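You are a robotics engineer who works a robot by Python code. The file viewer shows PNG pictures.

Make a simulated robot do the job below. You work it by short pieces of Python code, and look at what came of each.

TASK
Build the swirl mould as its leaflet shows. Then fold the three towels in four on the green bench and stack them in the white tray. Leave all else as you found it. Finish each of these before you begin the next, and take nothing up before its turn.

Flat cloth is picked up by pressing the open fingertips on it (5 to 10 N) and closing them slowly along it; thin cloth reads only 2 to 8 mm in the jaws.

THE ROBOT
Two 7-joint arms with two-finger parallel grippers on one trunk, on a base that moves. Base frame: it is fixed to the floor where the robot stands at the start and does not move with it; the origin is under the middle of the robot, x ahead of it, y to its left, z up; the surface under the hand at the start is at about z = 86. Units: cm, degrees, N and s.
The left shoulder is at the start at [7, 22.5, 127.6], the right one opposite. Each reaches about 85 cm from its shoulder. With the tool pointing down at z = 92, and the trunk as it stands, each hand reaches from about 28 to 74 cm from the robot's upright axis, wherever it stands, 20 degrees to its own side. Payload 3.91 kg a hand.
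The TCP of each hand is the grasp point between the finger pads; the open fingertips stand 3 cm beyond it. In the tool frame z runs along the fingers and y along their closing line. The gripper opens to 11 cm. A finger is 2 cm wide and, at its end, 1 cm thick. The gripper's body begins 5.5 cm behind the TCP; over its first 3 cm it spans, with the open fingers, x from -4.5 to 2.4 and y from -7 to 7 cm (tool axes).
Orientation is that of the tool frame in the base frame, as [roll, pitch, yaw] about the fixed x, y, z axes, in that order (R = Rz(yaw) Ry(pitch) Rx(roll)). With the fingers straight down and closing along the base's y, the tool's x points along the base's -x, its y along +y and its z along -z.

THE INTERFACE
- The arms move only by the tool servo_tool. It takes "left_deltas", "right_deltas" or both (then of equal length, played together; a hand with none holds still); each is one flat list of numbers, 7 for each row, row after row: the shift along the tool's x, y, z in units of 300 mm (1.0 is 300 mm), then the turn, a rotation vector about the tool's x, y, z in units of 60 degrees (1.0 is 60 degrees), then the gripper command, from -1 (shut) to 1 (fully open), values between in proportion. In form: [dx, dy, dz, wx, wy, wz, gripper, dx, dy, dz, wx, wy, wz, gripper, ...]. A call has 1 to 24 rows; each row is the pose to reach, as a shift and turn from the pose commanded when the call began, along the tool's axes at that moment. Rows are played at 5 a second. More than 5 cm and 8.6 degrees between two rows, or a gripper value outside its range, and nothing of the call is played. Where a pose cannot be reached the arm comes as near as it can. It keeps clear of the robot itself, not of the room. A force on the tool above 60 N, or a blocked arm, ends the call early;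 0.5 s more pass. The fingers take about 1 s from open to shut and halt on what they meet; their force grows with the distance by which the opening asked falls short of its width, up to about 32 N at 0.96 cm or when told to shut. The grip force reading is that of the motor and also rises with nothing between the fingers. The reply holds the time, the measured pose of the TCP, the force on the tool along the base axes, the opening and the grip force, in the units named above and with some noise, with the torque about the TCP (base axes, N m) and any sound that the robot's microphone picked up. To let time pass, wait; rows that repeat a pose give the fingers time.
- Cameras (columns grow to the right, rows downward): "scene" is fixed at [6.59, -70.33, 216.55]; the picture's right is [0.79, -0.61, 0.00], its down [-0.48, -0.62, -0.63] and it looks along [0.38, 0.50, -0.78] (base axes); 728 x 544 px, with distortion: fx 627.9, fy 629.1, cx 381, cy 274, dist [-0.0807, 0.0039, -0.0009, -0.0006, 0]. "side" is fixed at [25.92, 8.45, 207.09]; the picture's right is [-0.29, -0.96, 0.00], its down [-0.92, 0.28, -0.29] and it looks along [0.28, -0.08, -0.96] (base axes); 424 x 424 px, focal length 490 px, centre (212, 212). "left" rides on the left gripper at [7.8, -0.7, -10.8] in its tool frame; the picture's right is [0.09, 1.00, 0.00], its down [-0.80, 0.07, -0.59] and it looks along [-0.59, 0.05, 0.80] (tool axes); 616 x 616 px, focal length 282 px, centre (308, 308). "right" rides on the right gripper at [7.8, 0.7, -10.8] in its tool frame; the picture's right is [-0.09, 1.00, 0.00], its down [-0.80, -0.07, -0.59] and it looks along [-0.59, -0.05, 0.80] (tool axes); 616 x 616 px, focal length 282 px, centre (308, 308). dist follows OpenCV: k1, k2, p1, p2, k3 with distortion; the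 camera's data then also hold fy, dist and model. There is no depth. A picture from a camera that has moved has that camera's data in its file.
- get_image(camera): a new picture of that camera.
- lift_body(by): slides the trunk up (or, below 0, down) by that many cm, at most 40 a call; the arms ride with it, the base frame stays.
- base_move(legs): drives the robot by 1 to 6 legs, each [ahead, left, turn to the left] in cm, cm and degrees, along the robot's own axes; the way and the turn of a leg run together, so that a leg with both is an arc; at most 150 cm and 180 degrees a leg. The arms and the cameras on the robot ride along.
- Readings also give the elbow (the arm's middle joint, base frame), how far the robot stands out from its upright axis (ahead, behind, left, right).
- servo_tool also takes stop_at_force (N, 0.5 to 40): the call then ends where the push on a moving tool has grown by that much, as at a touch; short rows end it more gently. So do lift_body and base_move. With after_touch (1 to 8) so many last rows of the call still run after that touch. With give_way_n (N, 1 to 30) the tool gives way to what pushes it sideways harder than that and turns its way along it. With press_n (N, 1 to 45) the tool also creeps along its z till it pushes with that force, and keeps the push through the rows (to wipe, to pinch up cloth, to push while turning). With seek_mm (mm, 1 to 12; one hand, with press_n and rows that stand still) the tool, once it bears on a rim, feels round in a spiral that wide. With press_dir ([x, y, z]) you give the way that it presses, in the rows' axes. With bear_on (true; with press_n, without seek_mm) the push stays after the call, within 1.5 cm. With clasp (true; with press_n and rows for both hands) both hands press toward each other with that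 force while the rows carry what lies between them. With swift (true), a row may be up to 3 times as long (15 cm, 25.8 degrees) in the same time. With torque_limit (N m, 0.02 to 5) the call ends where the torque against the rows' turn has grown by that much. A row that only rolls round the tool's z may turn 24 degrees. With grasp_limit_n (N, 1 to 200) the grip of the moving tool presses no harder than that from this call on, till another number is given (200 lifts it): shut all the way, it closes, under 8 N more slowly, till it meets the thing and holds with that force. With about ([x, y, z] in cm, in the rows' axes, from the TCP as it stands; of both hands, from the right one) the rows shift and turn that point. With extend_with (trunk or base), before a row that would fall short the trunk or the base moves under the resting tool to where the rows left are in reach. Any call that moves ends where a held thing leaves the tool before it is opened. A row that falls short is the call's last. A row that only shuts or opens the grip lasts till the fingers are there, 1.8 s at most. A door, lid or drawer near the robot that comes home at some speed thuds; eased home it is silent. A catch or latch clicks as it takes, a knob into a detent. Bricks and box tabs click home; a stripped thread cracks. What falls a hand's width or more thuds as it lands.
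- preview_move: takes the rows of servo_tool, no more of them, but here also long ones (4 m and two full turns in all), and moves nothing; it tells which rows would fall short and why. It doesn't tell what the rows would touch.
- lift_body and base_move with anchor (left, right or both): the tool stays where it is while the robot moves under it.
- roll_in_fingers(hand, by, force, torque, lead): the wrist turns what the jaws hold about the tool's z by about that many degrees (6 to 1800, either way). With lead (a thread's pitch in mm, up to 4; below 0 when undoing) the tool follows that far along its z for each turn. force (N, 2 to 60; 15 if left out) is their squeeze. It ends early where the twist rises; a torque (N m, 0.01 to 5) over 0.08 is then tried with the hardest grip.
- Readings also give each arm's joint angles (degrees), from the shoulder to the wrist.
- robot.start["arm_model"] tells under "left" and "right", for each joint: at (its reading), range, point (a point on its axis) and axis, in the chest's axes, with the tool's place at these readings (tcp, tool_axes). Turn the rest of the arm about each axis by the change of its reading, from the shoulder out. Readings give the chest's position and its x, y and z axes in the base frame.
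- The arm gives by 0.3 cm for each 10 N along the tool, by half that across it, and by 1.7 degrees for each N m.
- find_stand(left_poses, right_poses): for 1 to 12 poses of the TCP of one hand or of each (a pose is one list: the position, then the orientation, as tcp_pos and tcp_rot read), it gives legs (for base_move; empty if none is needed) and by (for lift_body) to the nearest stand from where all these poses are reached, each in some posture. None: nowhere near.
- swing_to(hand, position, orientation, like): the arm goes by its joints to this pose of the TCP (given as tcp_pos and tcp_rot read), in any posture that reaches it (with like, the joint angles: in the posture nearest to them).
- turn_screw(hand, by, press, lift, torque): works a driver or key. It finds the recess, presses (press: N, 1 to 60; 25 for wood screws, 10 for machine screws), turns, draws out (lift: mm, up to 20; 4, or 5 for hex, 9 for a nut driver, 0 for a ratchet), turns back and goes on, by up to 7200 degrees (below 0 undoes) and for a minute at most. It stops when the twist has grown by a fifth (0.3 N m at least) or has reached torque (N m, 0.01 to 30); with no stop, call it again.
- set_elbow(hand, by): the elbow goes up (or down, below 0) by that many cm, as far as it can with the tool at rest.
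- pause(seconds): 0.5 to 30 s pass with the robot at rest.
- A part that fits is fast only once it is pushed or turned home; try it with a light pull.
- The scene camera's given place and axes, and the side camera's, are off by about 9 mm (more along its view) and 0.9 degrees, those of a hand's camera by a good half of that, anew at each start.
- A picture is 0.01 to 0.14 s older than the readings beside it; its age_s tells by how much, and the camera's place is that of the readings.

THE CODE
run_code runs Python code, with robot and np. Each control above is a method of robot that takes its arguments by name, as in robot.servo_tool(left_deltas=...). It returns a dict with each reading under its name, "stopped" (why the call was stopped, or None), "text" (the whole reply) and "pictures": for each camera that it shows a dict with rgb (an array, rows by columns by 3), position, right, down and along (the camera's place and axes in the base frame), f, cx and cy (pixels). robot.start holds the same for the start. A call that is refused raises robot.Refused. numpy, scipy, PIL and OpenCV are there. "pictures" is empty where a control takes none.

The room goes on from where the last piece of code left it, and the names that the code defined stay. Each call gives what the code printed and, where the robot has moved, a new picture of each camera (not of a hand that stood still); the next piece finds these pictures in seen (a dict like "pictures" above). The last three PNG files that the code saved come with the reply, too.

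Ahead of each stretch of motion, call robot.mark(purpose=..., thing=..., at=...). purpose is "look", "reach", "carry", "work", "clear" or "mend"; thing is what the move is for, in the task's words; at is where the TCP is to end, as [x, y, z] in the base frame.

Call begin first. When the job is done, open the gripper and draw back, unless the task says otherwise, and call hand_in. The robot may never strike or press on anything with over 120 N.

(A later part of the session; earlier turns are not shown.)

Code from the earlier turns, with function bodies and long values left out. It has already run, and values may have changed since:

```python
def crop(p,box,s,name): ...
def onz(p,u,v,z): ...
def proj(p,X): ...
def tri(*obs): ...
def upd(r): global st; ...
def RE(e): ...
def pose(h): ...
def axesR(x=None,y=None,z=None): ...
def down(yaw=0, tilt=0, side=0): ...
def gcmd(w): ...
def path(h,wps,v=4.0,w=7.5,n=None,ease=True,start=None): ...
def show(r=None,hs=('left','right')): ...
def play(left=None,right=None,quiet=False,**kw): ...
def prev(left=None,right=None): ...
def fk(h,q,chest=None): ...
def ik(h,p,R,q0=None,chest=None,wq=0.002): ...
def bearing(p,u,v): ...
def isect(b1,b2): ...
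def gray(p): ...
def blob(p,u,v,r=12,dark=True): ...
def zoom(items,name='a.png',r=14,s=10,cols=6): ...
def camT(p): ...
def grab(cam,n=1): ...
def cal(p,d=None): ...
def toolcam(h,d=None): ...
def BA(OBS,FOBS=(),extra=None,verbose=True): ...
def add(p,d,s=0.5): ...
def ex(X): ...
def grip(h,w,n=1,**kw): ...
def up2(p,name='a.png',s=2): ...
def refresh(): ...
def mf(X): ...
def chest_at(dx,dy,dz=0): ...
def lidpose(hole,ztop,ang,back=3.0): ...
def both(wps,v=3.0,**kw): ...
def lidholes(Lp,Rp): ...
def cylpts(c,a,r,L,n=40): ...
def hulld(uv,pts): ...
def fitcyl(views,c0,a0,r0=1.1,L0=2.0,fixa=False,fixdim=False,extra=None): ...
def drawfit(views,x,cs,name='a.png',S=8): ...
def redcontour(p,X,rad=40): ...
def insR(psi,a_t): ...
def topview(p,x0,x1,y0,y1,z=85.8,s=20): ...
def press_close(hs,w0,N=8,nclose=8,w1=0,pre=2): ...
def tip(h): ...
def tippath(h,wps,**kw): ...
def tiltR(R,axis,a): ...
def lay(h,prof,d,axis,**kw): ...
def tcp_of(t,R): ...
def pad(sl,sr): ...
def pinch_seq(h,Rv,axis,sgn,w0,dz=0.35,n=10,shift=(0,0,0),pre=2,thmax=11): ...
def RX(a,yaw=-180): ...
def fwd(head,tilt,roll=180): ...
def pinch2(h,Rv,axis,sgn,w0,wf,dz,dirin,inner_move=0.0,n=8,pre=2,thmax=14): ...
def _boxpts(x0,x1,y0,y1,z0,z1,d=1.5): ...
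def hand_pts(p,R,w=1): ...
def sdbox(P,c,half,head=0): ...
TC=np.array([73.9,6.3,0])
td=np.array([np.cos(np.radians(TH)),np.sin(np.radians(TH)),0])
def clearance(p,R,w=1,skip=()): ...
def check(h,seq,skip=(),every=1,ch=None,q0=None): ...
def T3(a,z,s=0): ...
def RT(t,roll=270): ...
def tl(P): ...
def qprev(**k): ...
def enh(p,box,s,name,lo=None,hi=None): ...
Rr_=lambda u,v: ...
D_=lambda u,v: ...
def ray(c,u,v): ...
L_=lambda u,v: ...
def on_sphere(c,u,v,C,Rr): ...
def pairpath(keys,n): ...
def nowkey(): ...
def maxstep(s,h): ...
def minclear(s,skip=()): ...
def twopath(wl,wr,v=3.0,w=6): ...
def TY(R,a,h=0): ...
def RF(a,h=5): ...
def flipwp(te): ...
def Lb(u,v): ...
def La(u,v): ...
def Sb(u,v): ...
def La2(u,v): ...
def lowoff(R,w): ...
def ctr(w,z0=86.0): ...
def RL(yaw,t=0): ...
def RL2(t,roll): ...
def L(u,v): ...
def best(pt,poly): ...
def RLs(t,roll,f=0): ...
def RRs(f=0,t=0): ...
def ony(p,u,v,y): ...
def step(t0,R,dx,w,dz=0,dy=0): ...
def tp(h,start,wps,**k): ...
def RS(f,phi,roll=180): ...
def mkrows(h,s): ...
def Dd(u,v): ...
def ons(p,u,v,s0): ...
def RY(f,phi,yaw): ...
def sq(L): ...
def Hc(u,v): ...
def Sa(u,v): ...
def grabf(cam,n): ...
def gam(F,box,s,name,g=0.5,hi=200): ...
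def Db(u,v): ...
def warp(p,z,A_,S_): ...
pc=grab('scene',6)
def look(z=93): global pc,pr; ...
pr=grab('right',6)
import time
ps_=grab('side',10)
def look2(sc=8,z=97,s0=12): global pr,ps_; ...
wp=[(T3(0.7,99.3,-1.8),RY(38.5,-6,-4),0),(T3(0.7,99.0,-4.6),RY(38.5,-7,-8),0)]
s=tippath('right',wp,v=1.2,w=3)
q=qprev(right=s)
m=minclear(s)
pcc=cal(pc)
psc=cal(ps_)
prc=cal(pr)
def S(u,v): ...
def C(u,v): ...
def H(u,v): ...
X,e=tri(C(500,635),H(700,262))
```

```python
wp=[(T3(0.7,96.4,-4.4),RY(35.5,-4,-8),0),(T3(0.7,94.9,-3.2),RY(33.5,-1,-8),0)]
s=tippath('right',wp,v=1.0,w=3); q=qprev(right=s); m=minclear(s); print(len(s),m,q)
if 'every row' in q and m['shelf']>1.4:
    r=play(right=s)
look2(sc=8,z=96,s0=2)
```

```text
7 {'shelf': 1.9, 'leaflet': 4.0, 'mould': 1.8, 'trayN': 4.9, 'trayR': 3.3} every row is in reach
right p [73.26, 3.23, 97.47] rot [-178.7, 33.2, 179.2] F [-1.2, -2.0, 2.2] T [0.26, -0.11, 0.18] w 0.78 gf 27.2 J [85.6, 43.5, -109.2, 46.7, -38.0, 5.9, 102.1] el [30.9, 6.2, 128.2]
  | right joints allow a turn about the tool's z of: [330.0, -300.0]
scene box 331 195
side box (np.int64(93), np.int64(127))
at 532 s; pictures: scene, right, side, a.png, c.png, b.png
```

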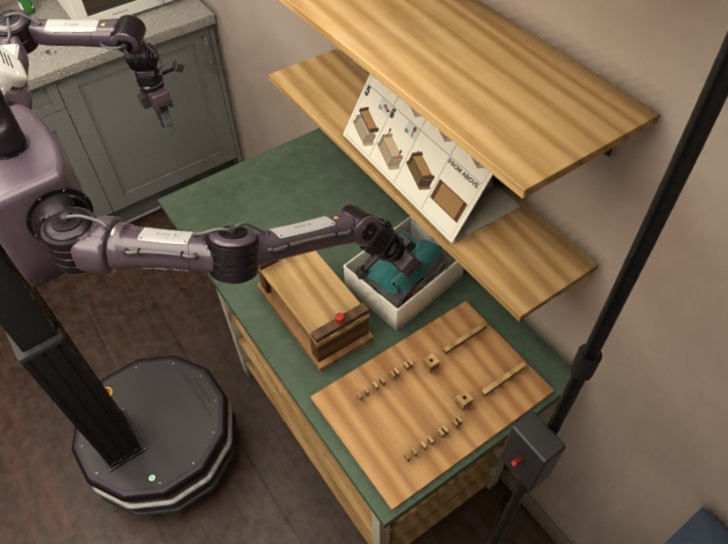

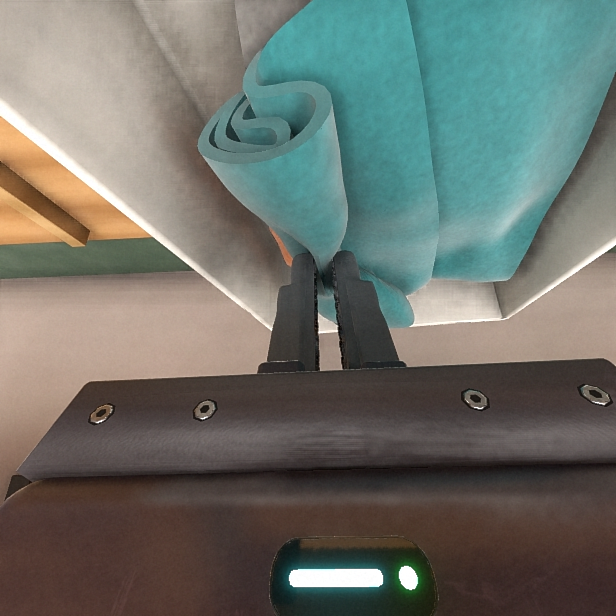

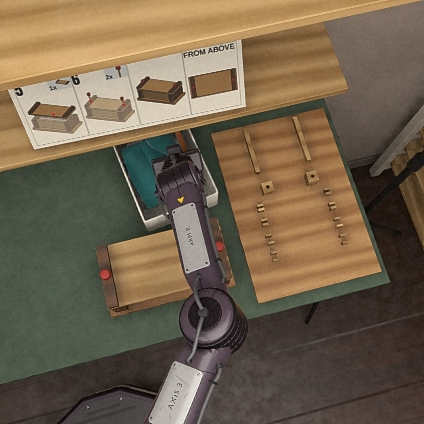

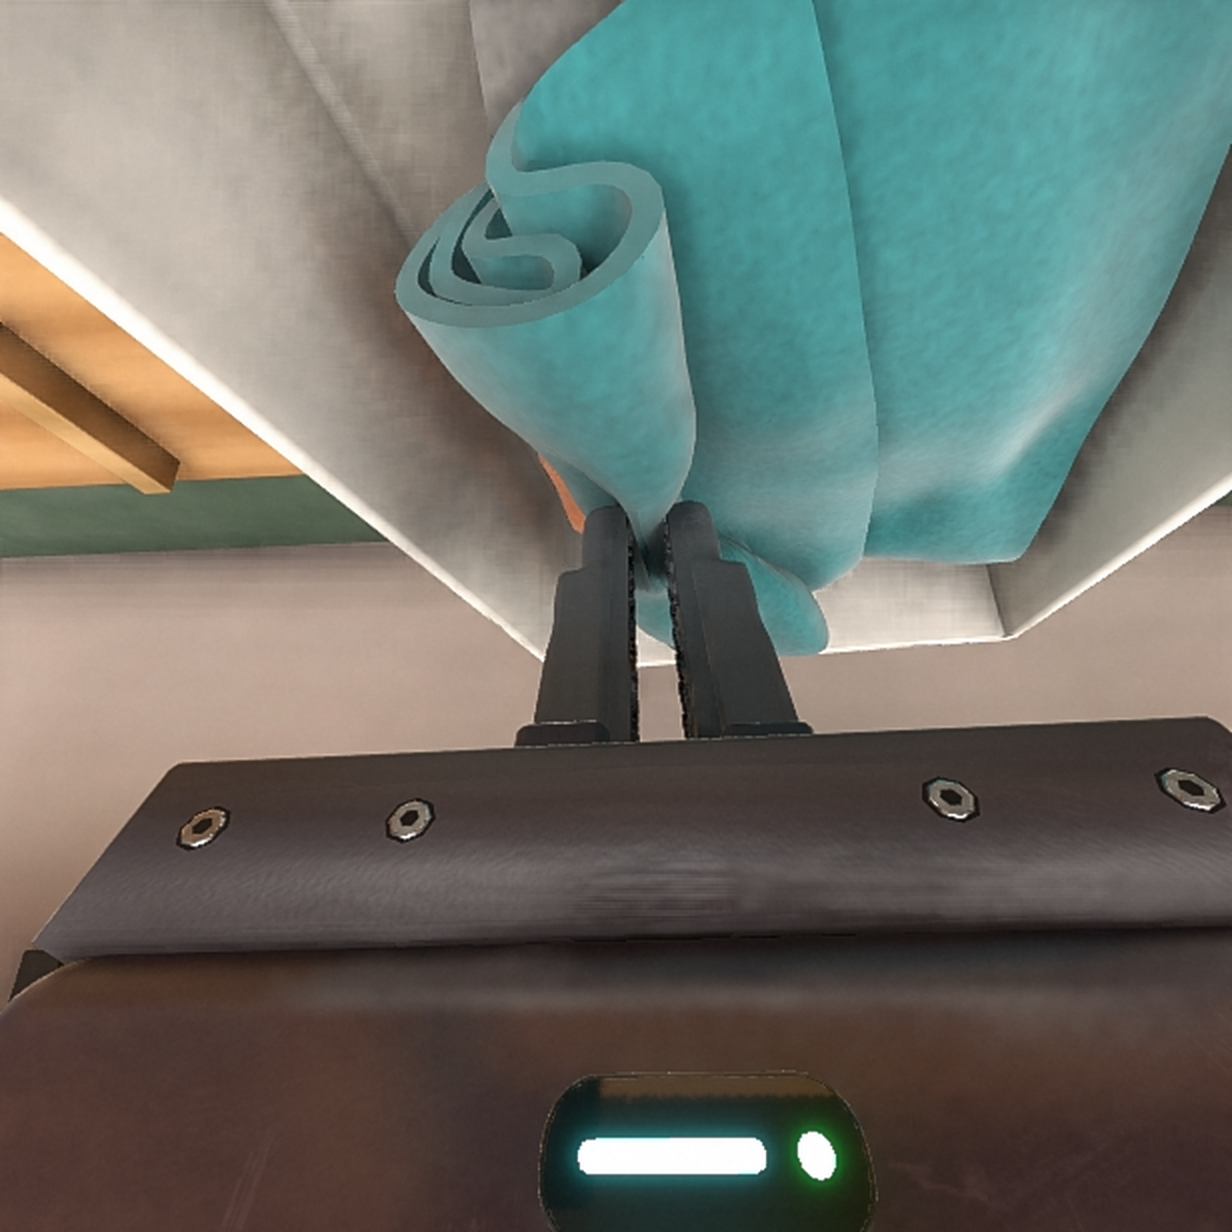

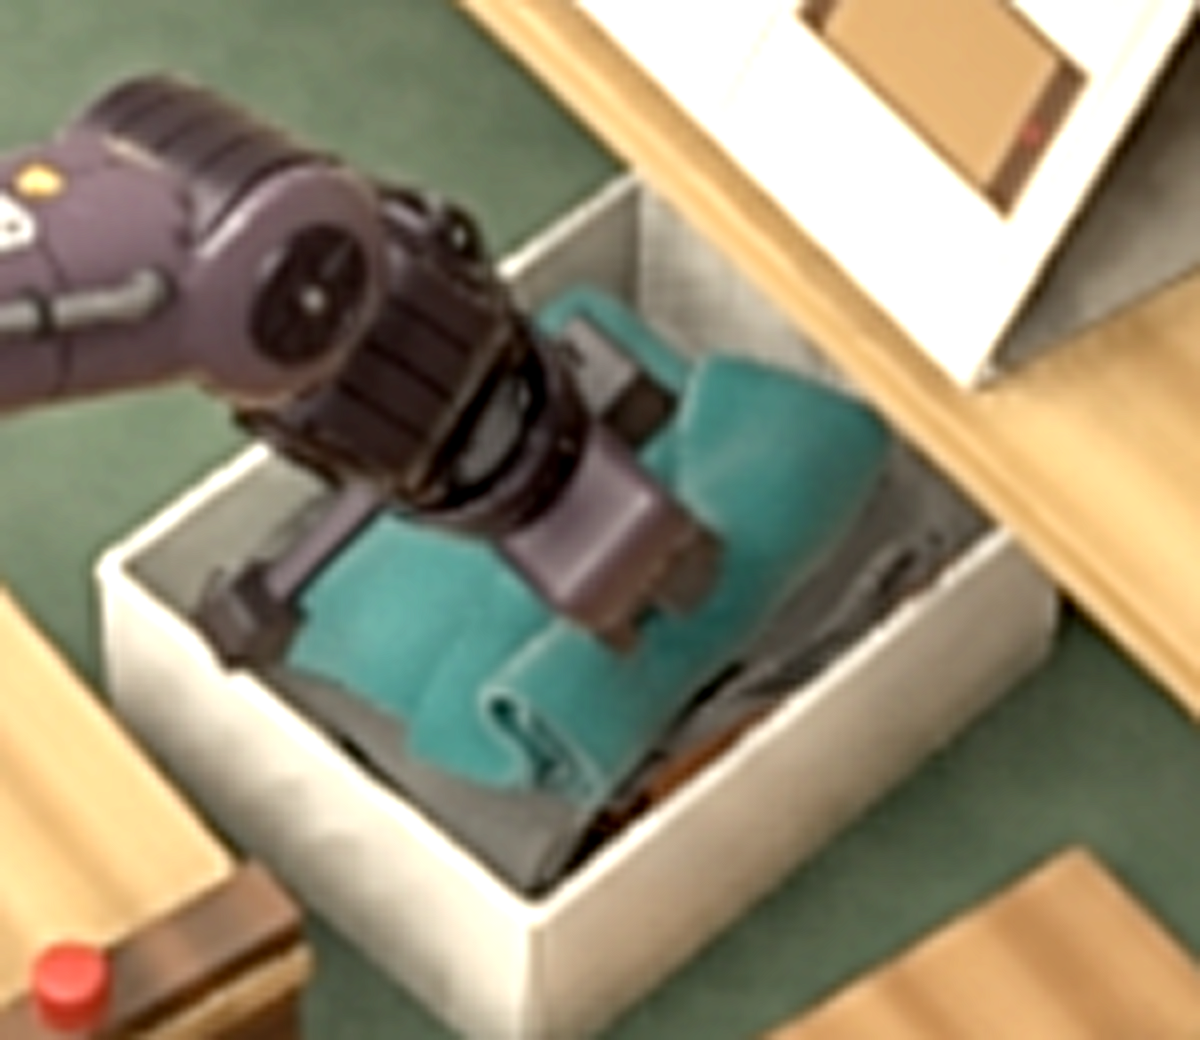

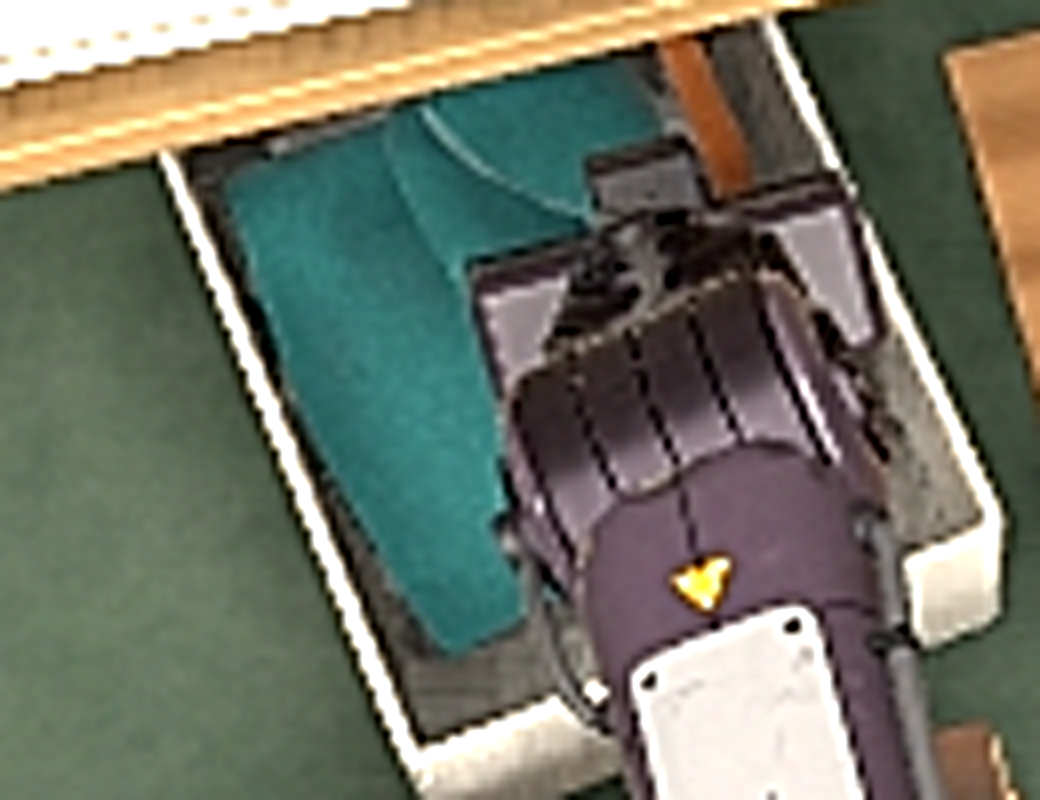

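```python
wp=[(T3(0.7,98.6,-3.2),RY(37.5,-2,-8),0),(T3(-0.3,102.2,-0.6),RY(41,0,-7),0),(T3(-1.3,104.8,3.0),RY(43,0,-6),0)]
s=tippath('right',wp,v=1.5,w=3); q=qprev(right=s); m=minclear(s); print(len(s),m,q)
if 'every row' in q and m['shelf']>1.4:
    r=play(right=s)
time.sleep(1.0)
look2(sc=8,z=96,s0=2)
```

```text
11 {'shelf': 1.5, 'leaflet': 3.5, 'mould': 2.3, 'trayR': 4.3} every row is in reach
right p [70.25, 9.13, 107.02] rot [179.5, 42.9, -179.6] F [-1.4, -1.0, -0.2] T [0.21, -0.22, -0.03] w 0.78 gf 27.5 J [95.6, 59.5, -106.0, 79.3, -38.5, -8.8, 107.4] el [24.8, 0.6, 131.79]
  | right joints allow a turn about the tool's z of: [70.0, -290.0]
scene box 331 195
side box (np.int64(93), np.int64(127))
at 535 s; pictures: scene, right, side, a.png, c.png, b.png
```

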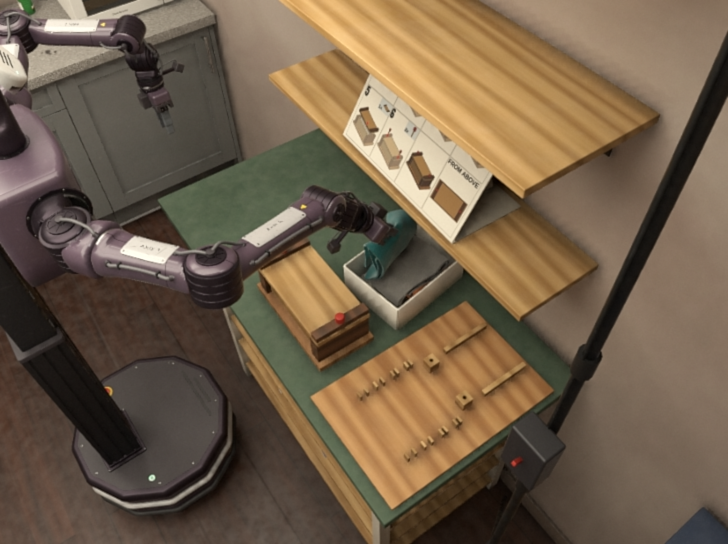

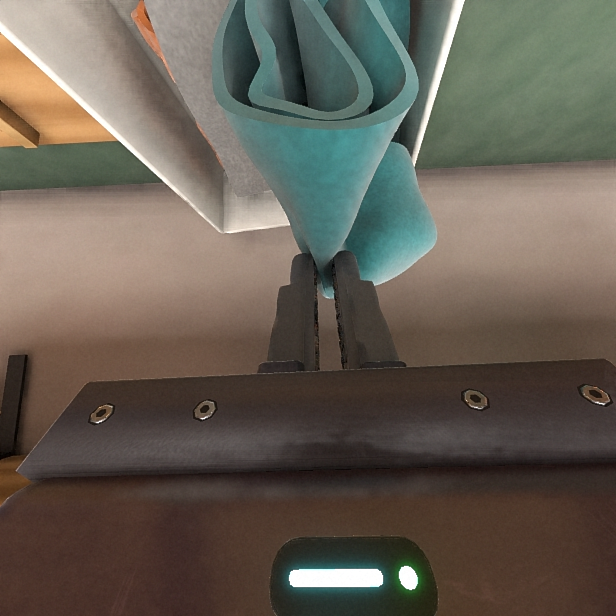

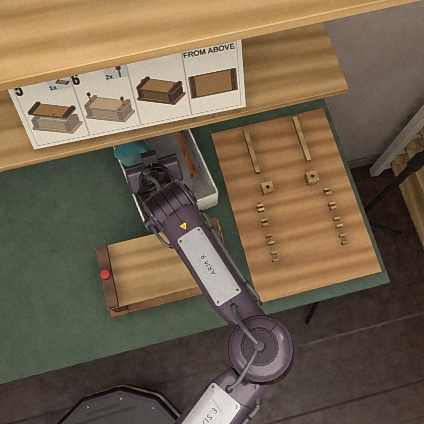

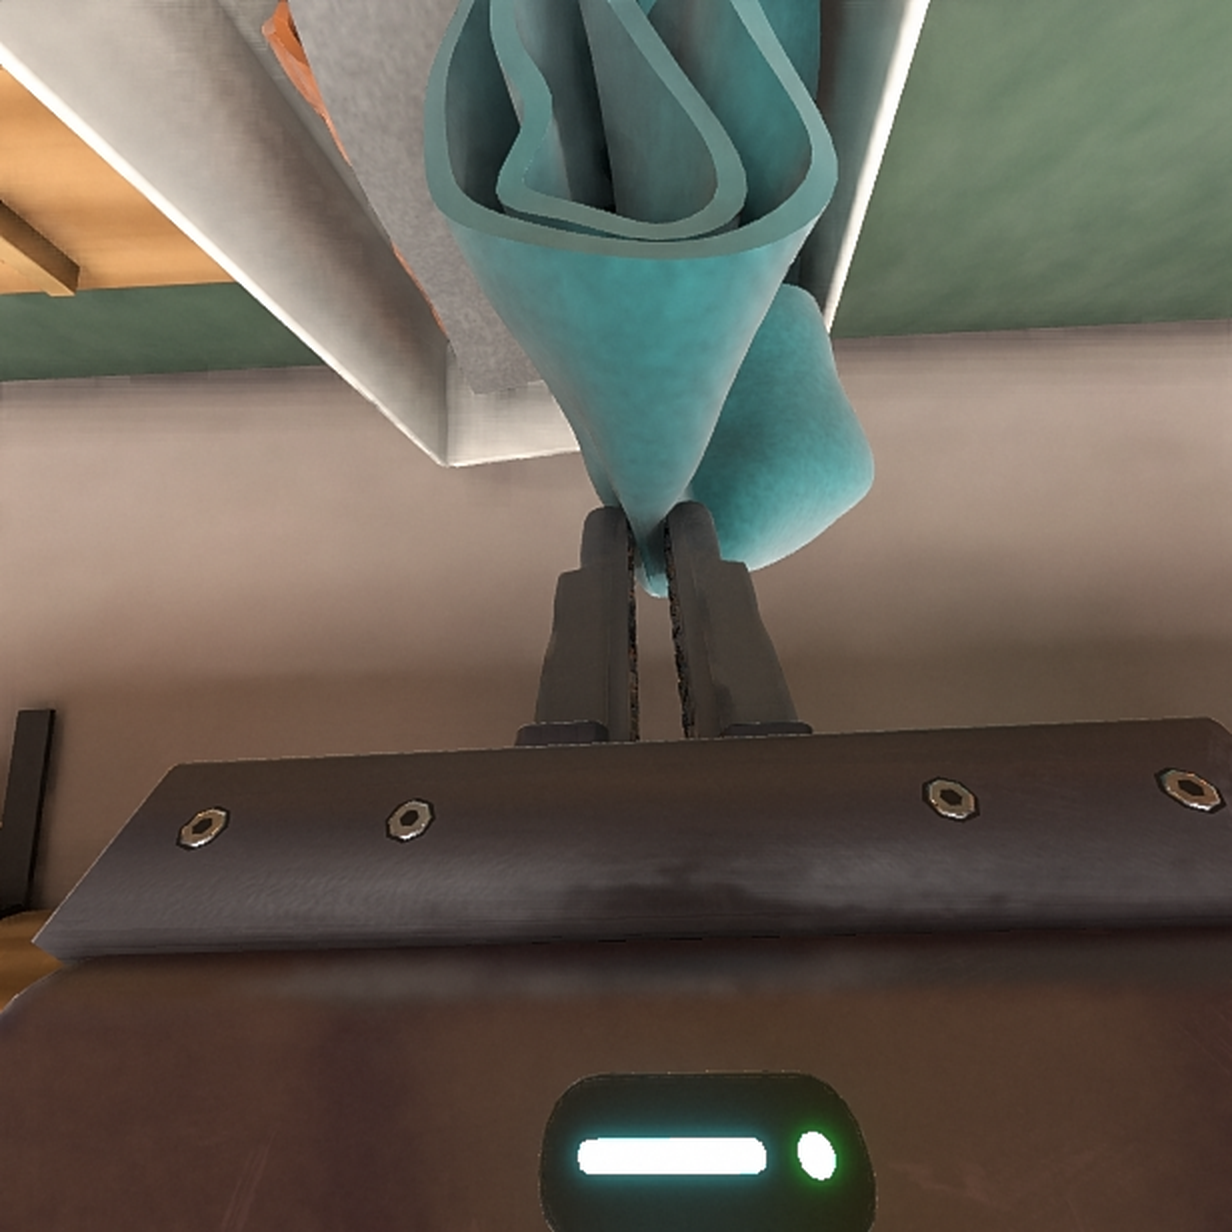

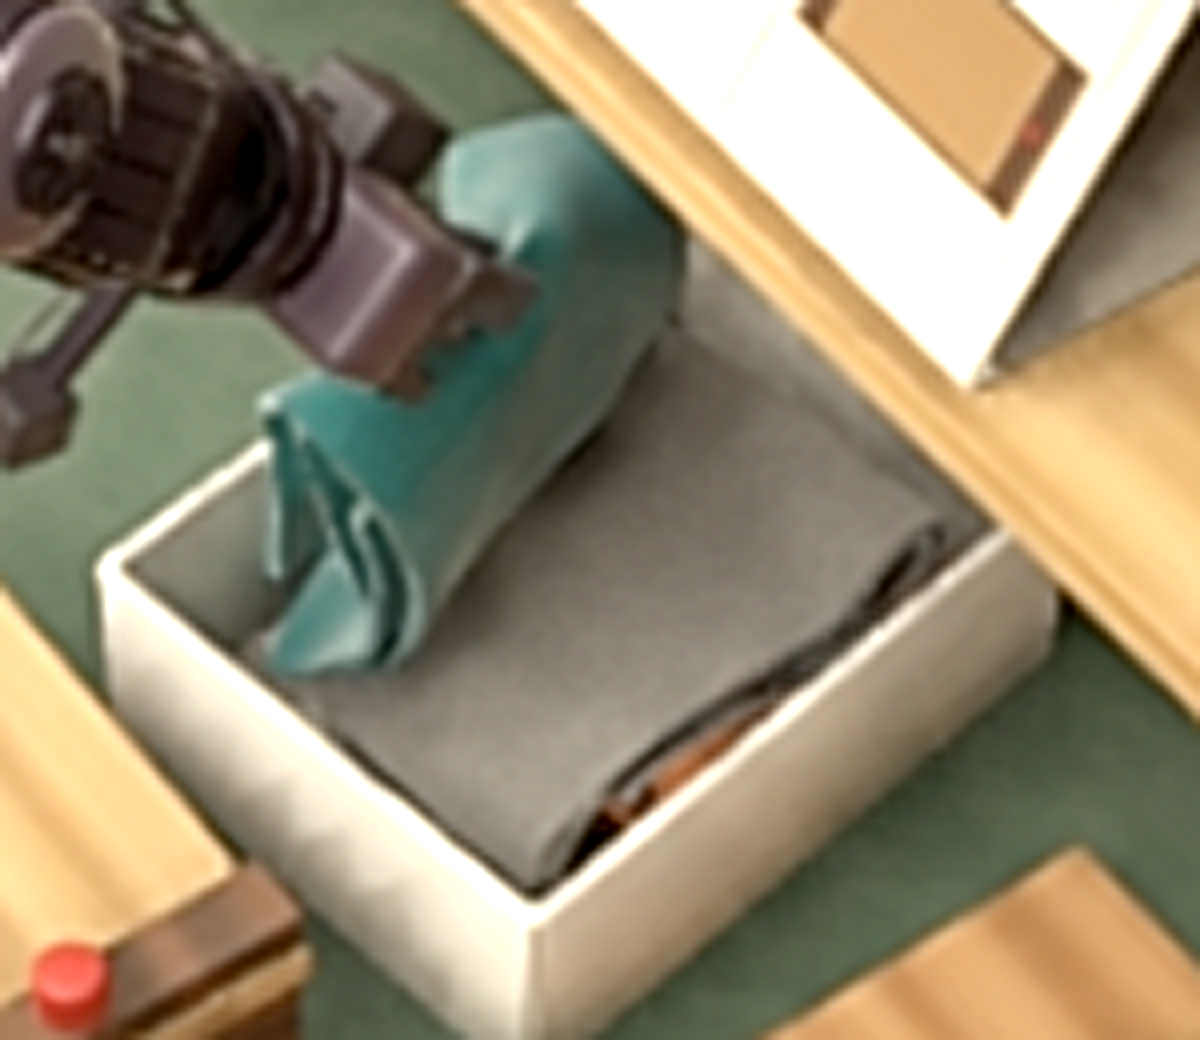

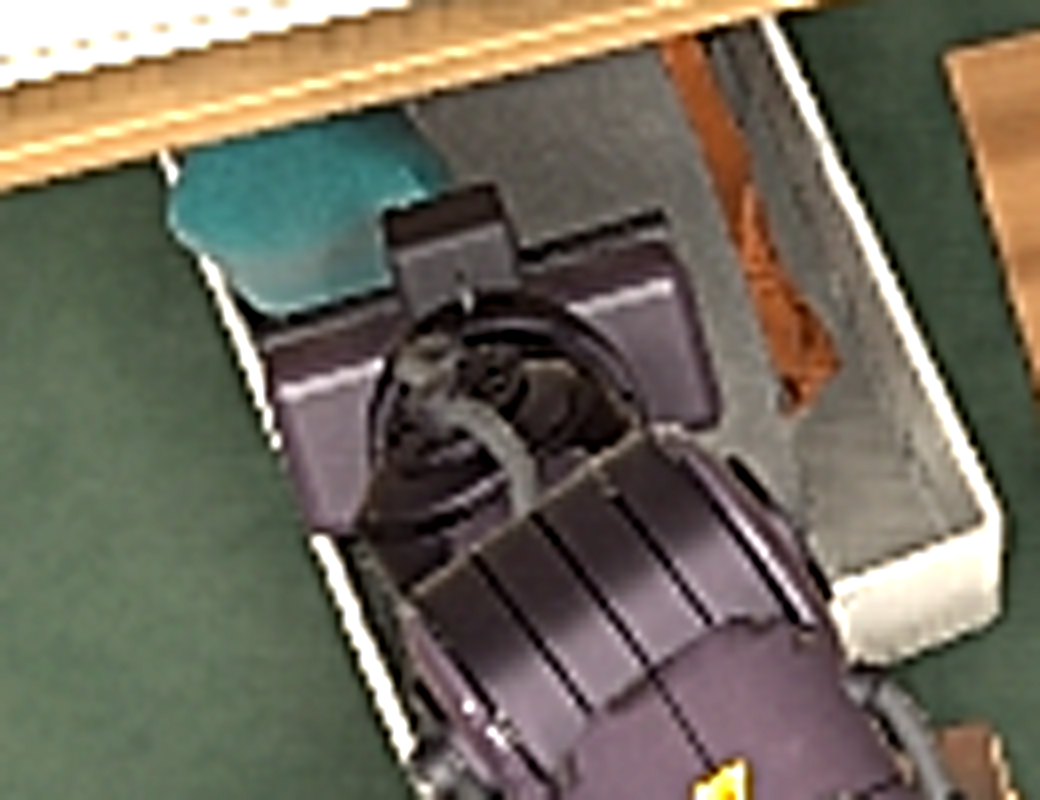

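```python
pcc=cal(pc); prc=cal(pr); psc=cal(ps_)
def ona(p,u,v,a0):
    o,dd=ray(p,u,v); return tl(o+dd*((a0-(o-TC)@td)/(dd@td)))
for nm,uv in [('L1 corner',(275,580)),('L2 corner',(368,592)),('low corner',(268,665)),('ridgeL',(265,405))]:
    print(nm,[ona(*C(*uv),a0) for a0 in (-6,-7,-8,-9)])
X,e=tri(C(265,405),H(835,170)); print('ridgeL',tl(X),e)
X,e=tri(C(362,515),H(500,190)); print('kink',tl(X),e)
for a0,z,s_,f,phi,yw in [(-0.6,102.5,3.6,40.5,0,-10),(-0.6,102.5,3.6,40.5,8,-10),(-0.6,102.5,3.6,40.5,14,-10),(-1,102.5,3.6,40,10,-10),(0,100.5,2.5,39,10,-10),(0.3,98.5,0.5,37,8,-10),(0.5,96.5,-1.3,35,5,-9),(0.7,94.8,-2.6,33.5,2,-8)]:
    Rq=RY(f,phi,yw); print((a0,z,s_,f,phi,yw),{k:round(float(v),1) for k,v in clearance(tcp_of(T3(a0,z,s_),Rq),Rq,1).items() if v<5})
```

```text
L1 corner [array([-6. ,  8.5, 90. ]), array([-7. ,  7.4, 91.8]), array([-8. ,  6.3, 93.6]), array([-9. ,  5.2, 95.5])]
L2 corner [array([-6. ,  4.1, 93.2]), array([-7. ,  3.1, 95. ]), array([-8. ,  2. , 96.8]), array([-9. ,  1. , 98.6])]
low corner [array([-6. ,  9. , 85.1]), array([-7. ,  7.9, 87. ]), array([-8. ,  6.7, 88.9]), array([-9. ,  5.6, 90.8])]
ridgeL [array([-6. ,  8.7, 98.4]), array([ -7. ,   7.6, 100.2]), array([ -8. ,   6.5, 101.9]), array([ -9. ,   5.4, 103.6])]
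ridgeL [ -8.1   6.4 102. ] [0.01, 0.01]
kink [ -8.4   1.7 101.4] [0.2, 0.2]
(-0.6, 102.5, 3.6, 40.5, 0, -10) {'shelf': 3.3, 'leaflet': 4.7}
(-0.6, 102.5, 3.6, 40.5, 8, -10) {'shelf': 2.7, 'leaflet': 4.7}
(-0.6, 102.5, 3.6, 40.5, 14, -10) {'shelf': 2.5, 'leaflet': 4.5}
(-1, 102.5, 3.6, 40, 10, -10) {'shelf': 2.8, 'leaflet': 4.9}
(0, 100.5, 2.5, 39, 10, -10) {'shelf': 2.5, 'leaflet': 4.4, 'mould': 4.9}
(0.3, 98.5, 0.5, 37, 8, -10) {'shelf': 2.5, 'leaflet': 4.5, 'mould': 3.6}
(0.5, 96.5, -1.3, 35, 5, -9) {'shelf': 2.5, 'leaflet': 4.5, 'mould': 2.3}
(0.7, 94.8, -2.6, 33.5, 2, -8) {'shelf': 2.6, 'leaflet': 4.5, 'mould': 1.6, 'trayN': 5.0, 'trayR': 4.5}
at 535 s; pictures: none, as the robot has not moved
```

```python
wp=[(T3(-0.6,102.6,3.9),RY(40.5,10,-9),0),(T3(0,100.5,2.6),RY(38.5,12,-10),0)]
s=tippath('right',wp,v=1.0,w=3); q=qprev(right=s); m=minclear(s); print(len(s),m,q)
if 'every row' in q and m['shelf']>1.3:
    r=play(right=s)
time.sleep(0.5)
look2(sc=8,z=96,s0=2)
```

```text
8 {'shelf': 2.4, 'leaflet': 4.4, 'mould': 4.9} every row is in reach
right p [71.7, 8.48, 102.77] rot [165.3, 37.9, 167.4] F [-2.2, -1.7, 0.7] T [0.13, 0.03, 0.27] w 0.77 gf 26.4 J [90.8, 54.8, -106.7, 67.9, -34.8, 2.9, 114.4] el [26.8, 2.1, 130.2]
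  | right joints allow a turn about the tool's z of: [330.0, -310.0]
scene box 331 195
side box (np.int64(93), np.int64(127))
at 538 s; pictures: scene, right, side, a.png, c.png, b.png
```

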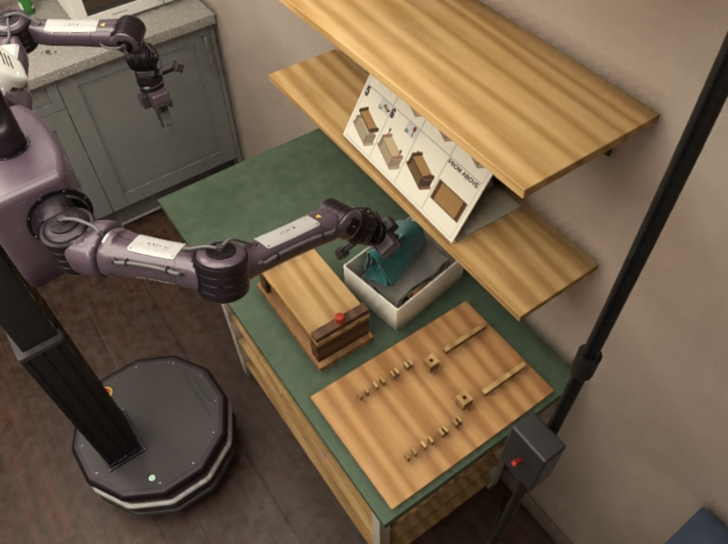

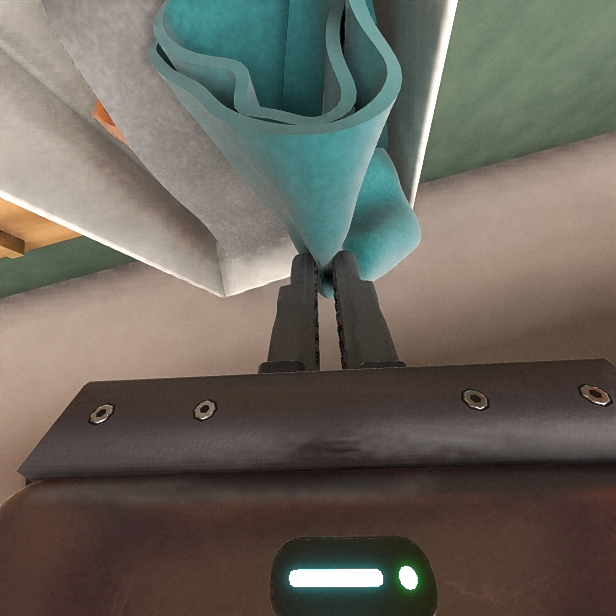

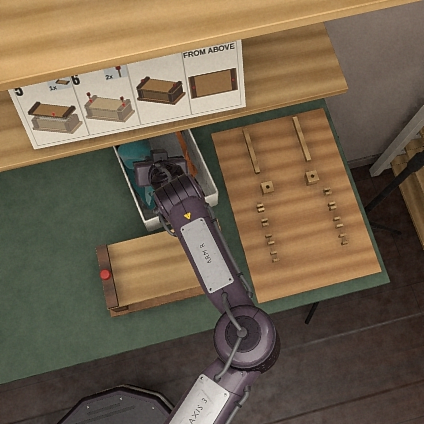

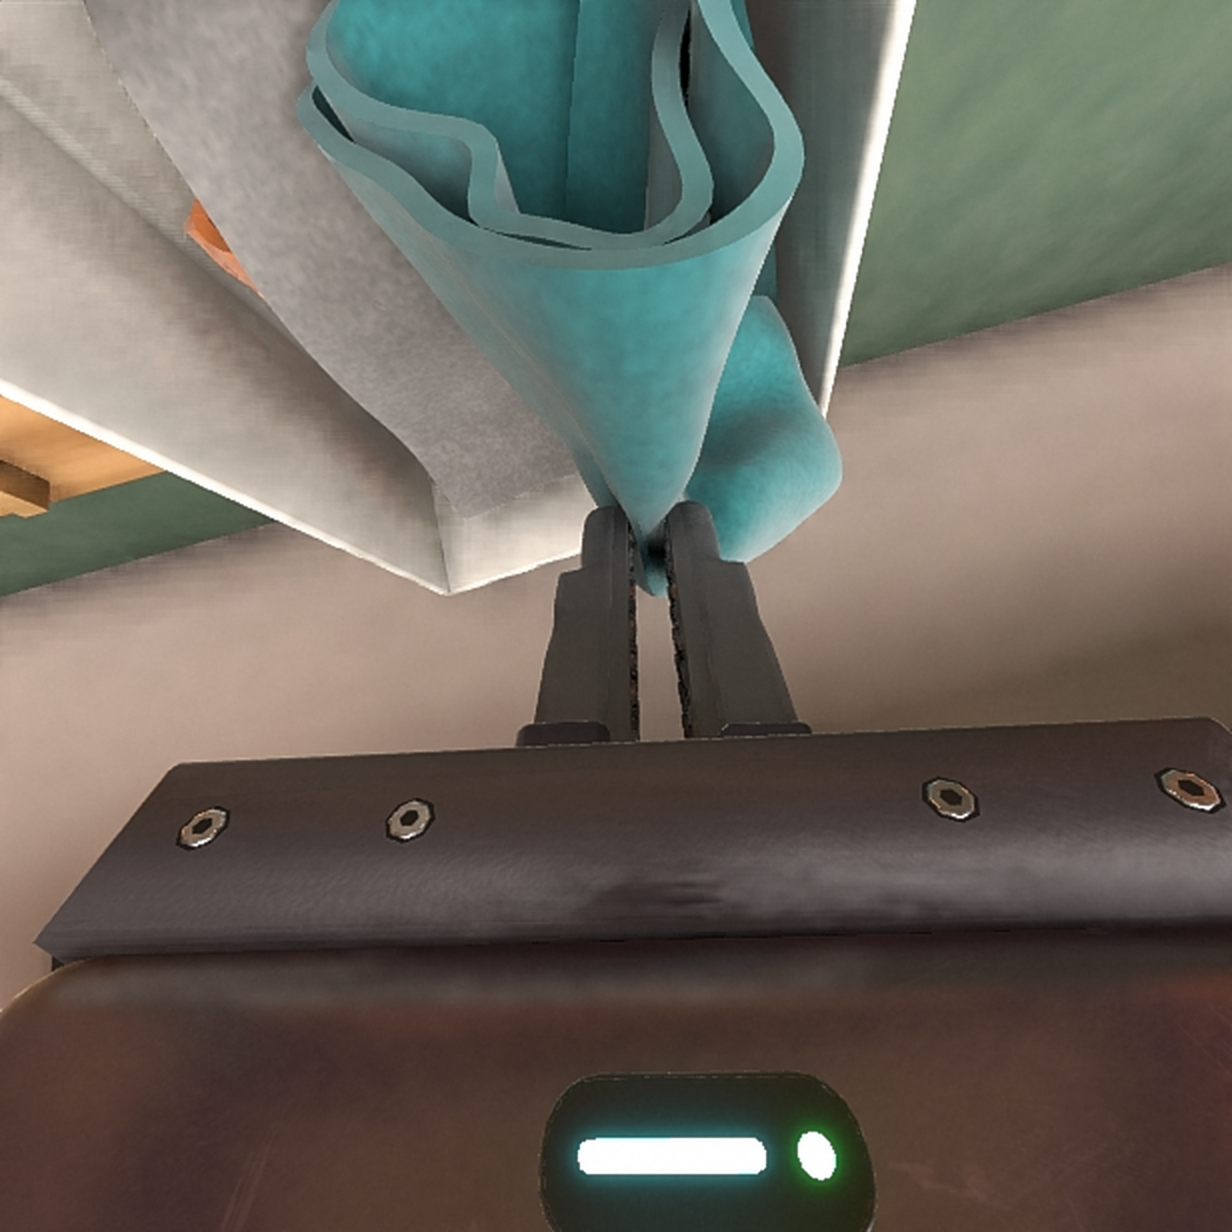

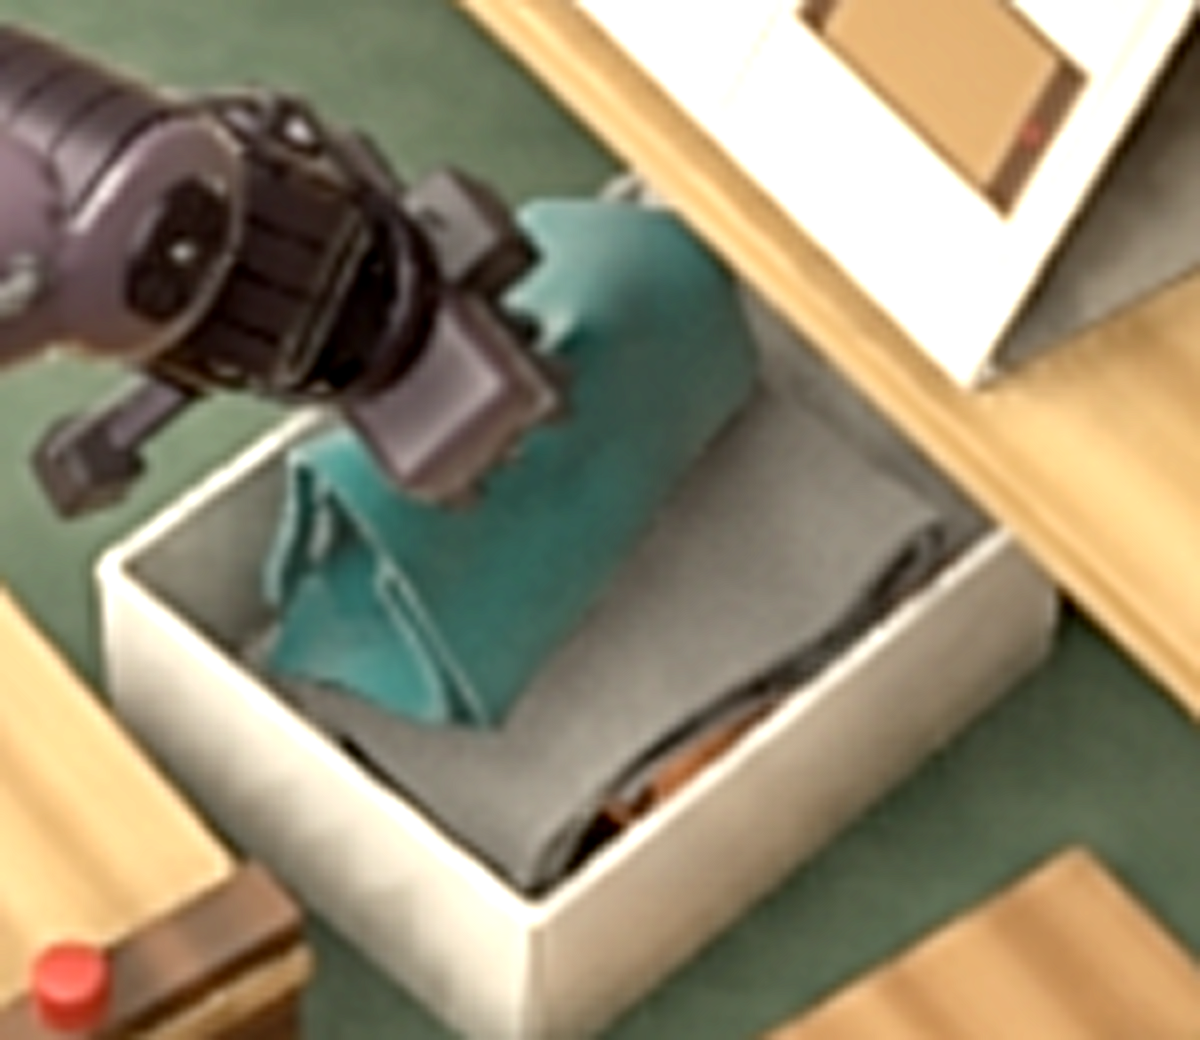

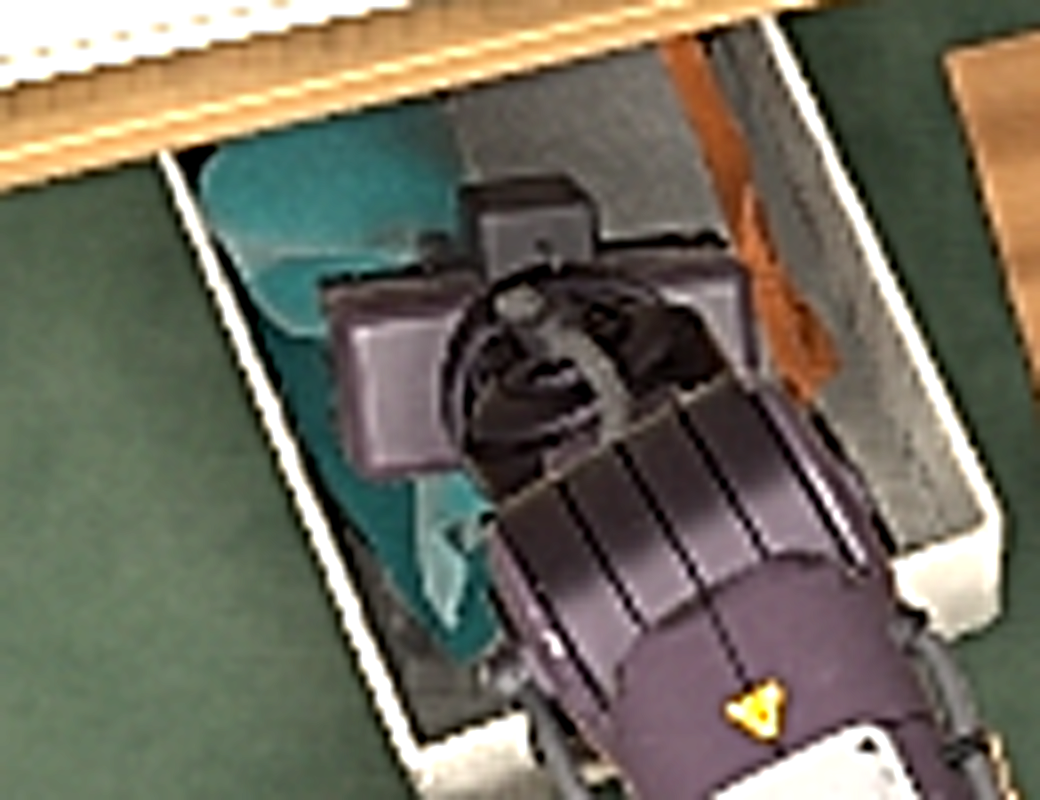

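```python
pcc=cal(pc); prc=cal(pr); psc=cal(ps_)
for z in (91.5,92.5,93.5):
    print(z,[tl(onz(*H(u,v),z)) for u,v in [(580,0),(565,200),(650,100),(745,20),(765,298)]])
pr8=grab('right',10); enh(pr8,(230,0,430,170),7,'a.png')
print(tl(prc['position']))
```

```text
91.5 [array([-5.5,  4.6, 91.5]), array([-2. ,  3. , 91.5]), array([-3.3,  5.6, 91.5]), array([-4. ,  7.8, 91.5]), array([ 4.2,  8.4, 91.5])]
92.5 [array([-6.1,  4.5, 92.5]), array([-2.8,  3.1, 92.5]), array([-4. ,  5.4, 92.5]), array([-4.6,  7.5, 92.5]), array([ 3. ,  8. , 92.5])]
93.5 [array([-6.6,  4.4, 93.5]), array([-3.6,  3.1, 93.5]), array([-4.7,  5.3, 93.5]), array([-5.3,  7.2, 93.5]), array([ 1.8,  7.7, 93.5])]
[-13.3   3.7 105.7]
at 538 s; pictures: a.png
```

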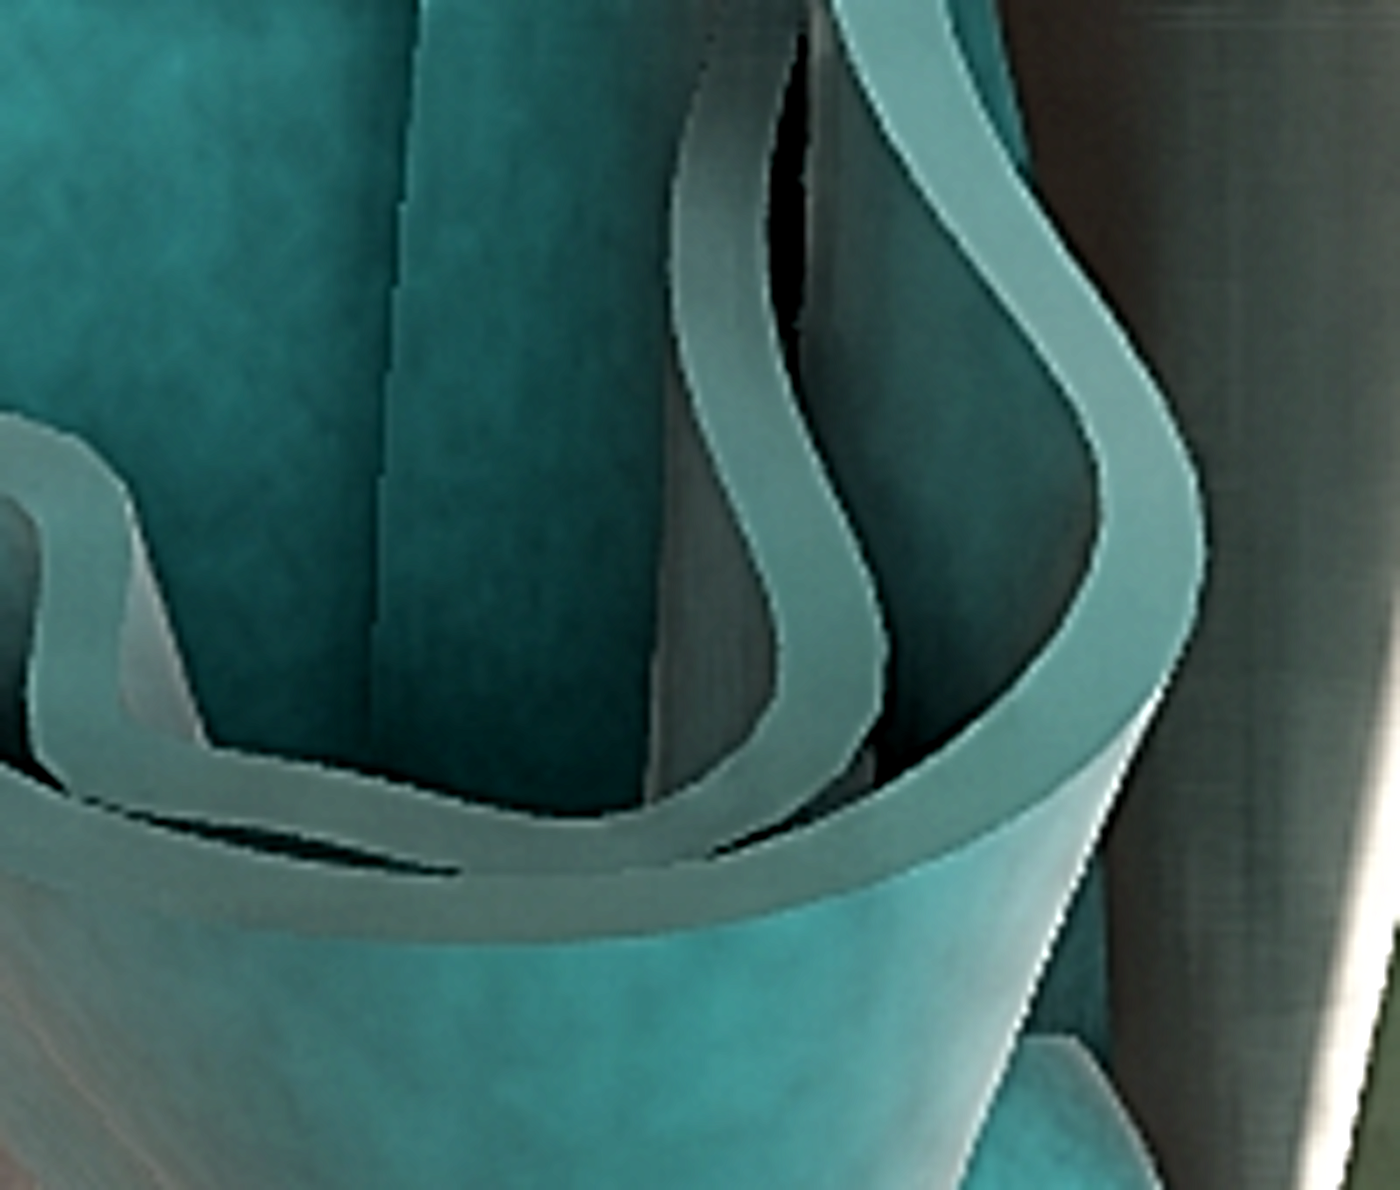

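```python
wp=[(T3(-0.3,102.3,3.6),RY(40,12,-10),0),(T3(-0.3,102.2,6.3),RY(40,12,-10),0),(T3(0,100.6,6.1),RY(38.5,12,-10),0),(T3(0.2,100.0,3.5),RY(38,12,-10),0)]
s=tippath('right',wp,v=1.0,w=3); q=qprev(right=s); m=minclear(s); print(len(s),m,q)
if 'every row' in q and m['shelf']>1.3:
    r=play(right=s)
time.sleep(0.5)
look2(sc=8,z=96,s0=2)
```

```text
11 {'shelf': 2.4, 'leaflet': 4.2, 'mould': 4.5} every row is in reach
right p [71.83, 9.39, 102.28] rot [164.6, 36.9, 167.0] F [-2.1, -0.4, -0.3] T [0.01, -0.02, -0.02] w 0.77 gf 26.6 J [89.1, 53.8, -104.3, 67.0, -36.0, 2.8, 114.4] el [27.2, 2.4, 129.7]
  | right joints allow a turn about the tool's z of: [330.0, -310.0]
scene box 331 195
side box (np.int64(93), np.int64(127))
at 541 s; pictures: scene, right, side, a.png, c.png, b.png
```

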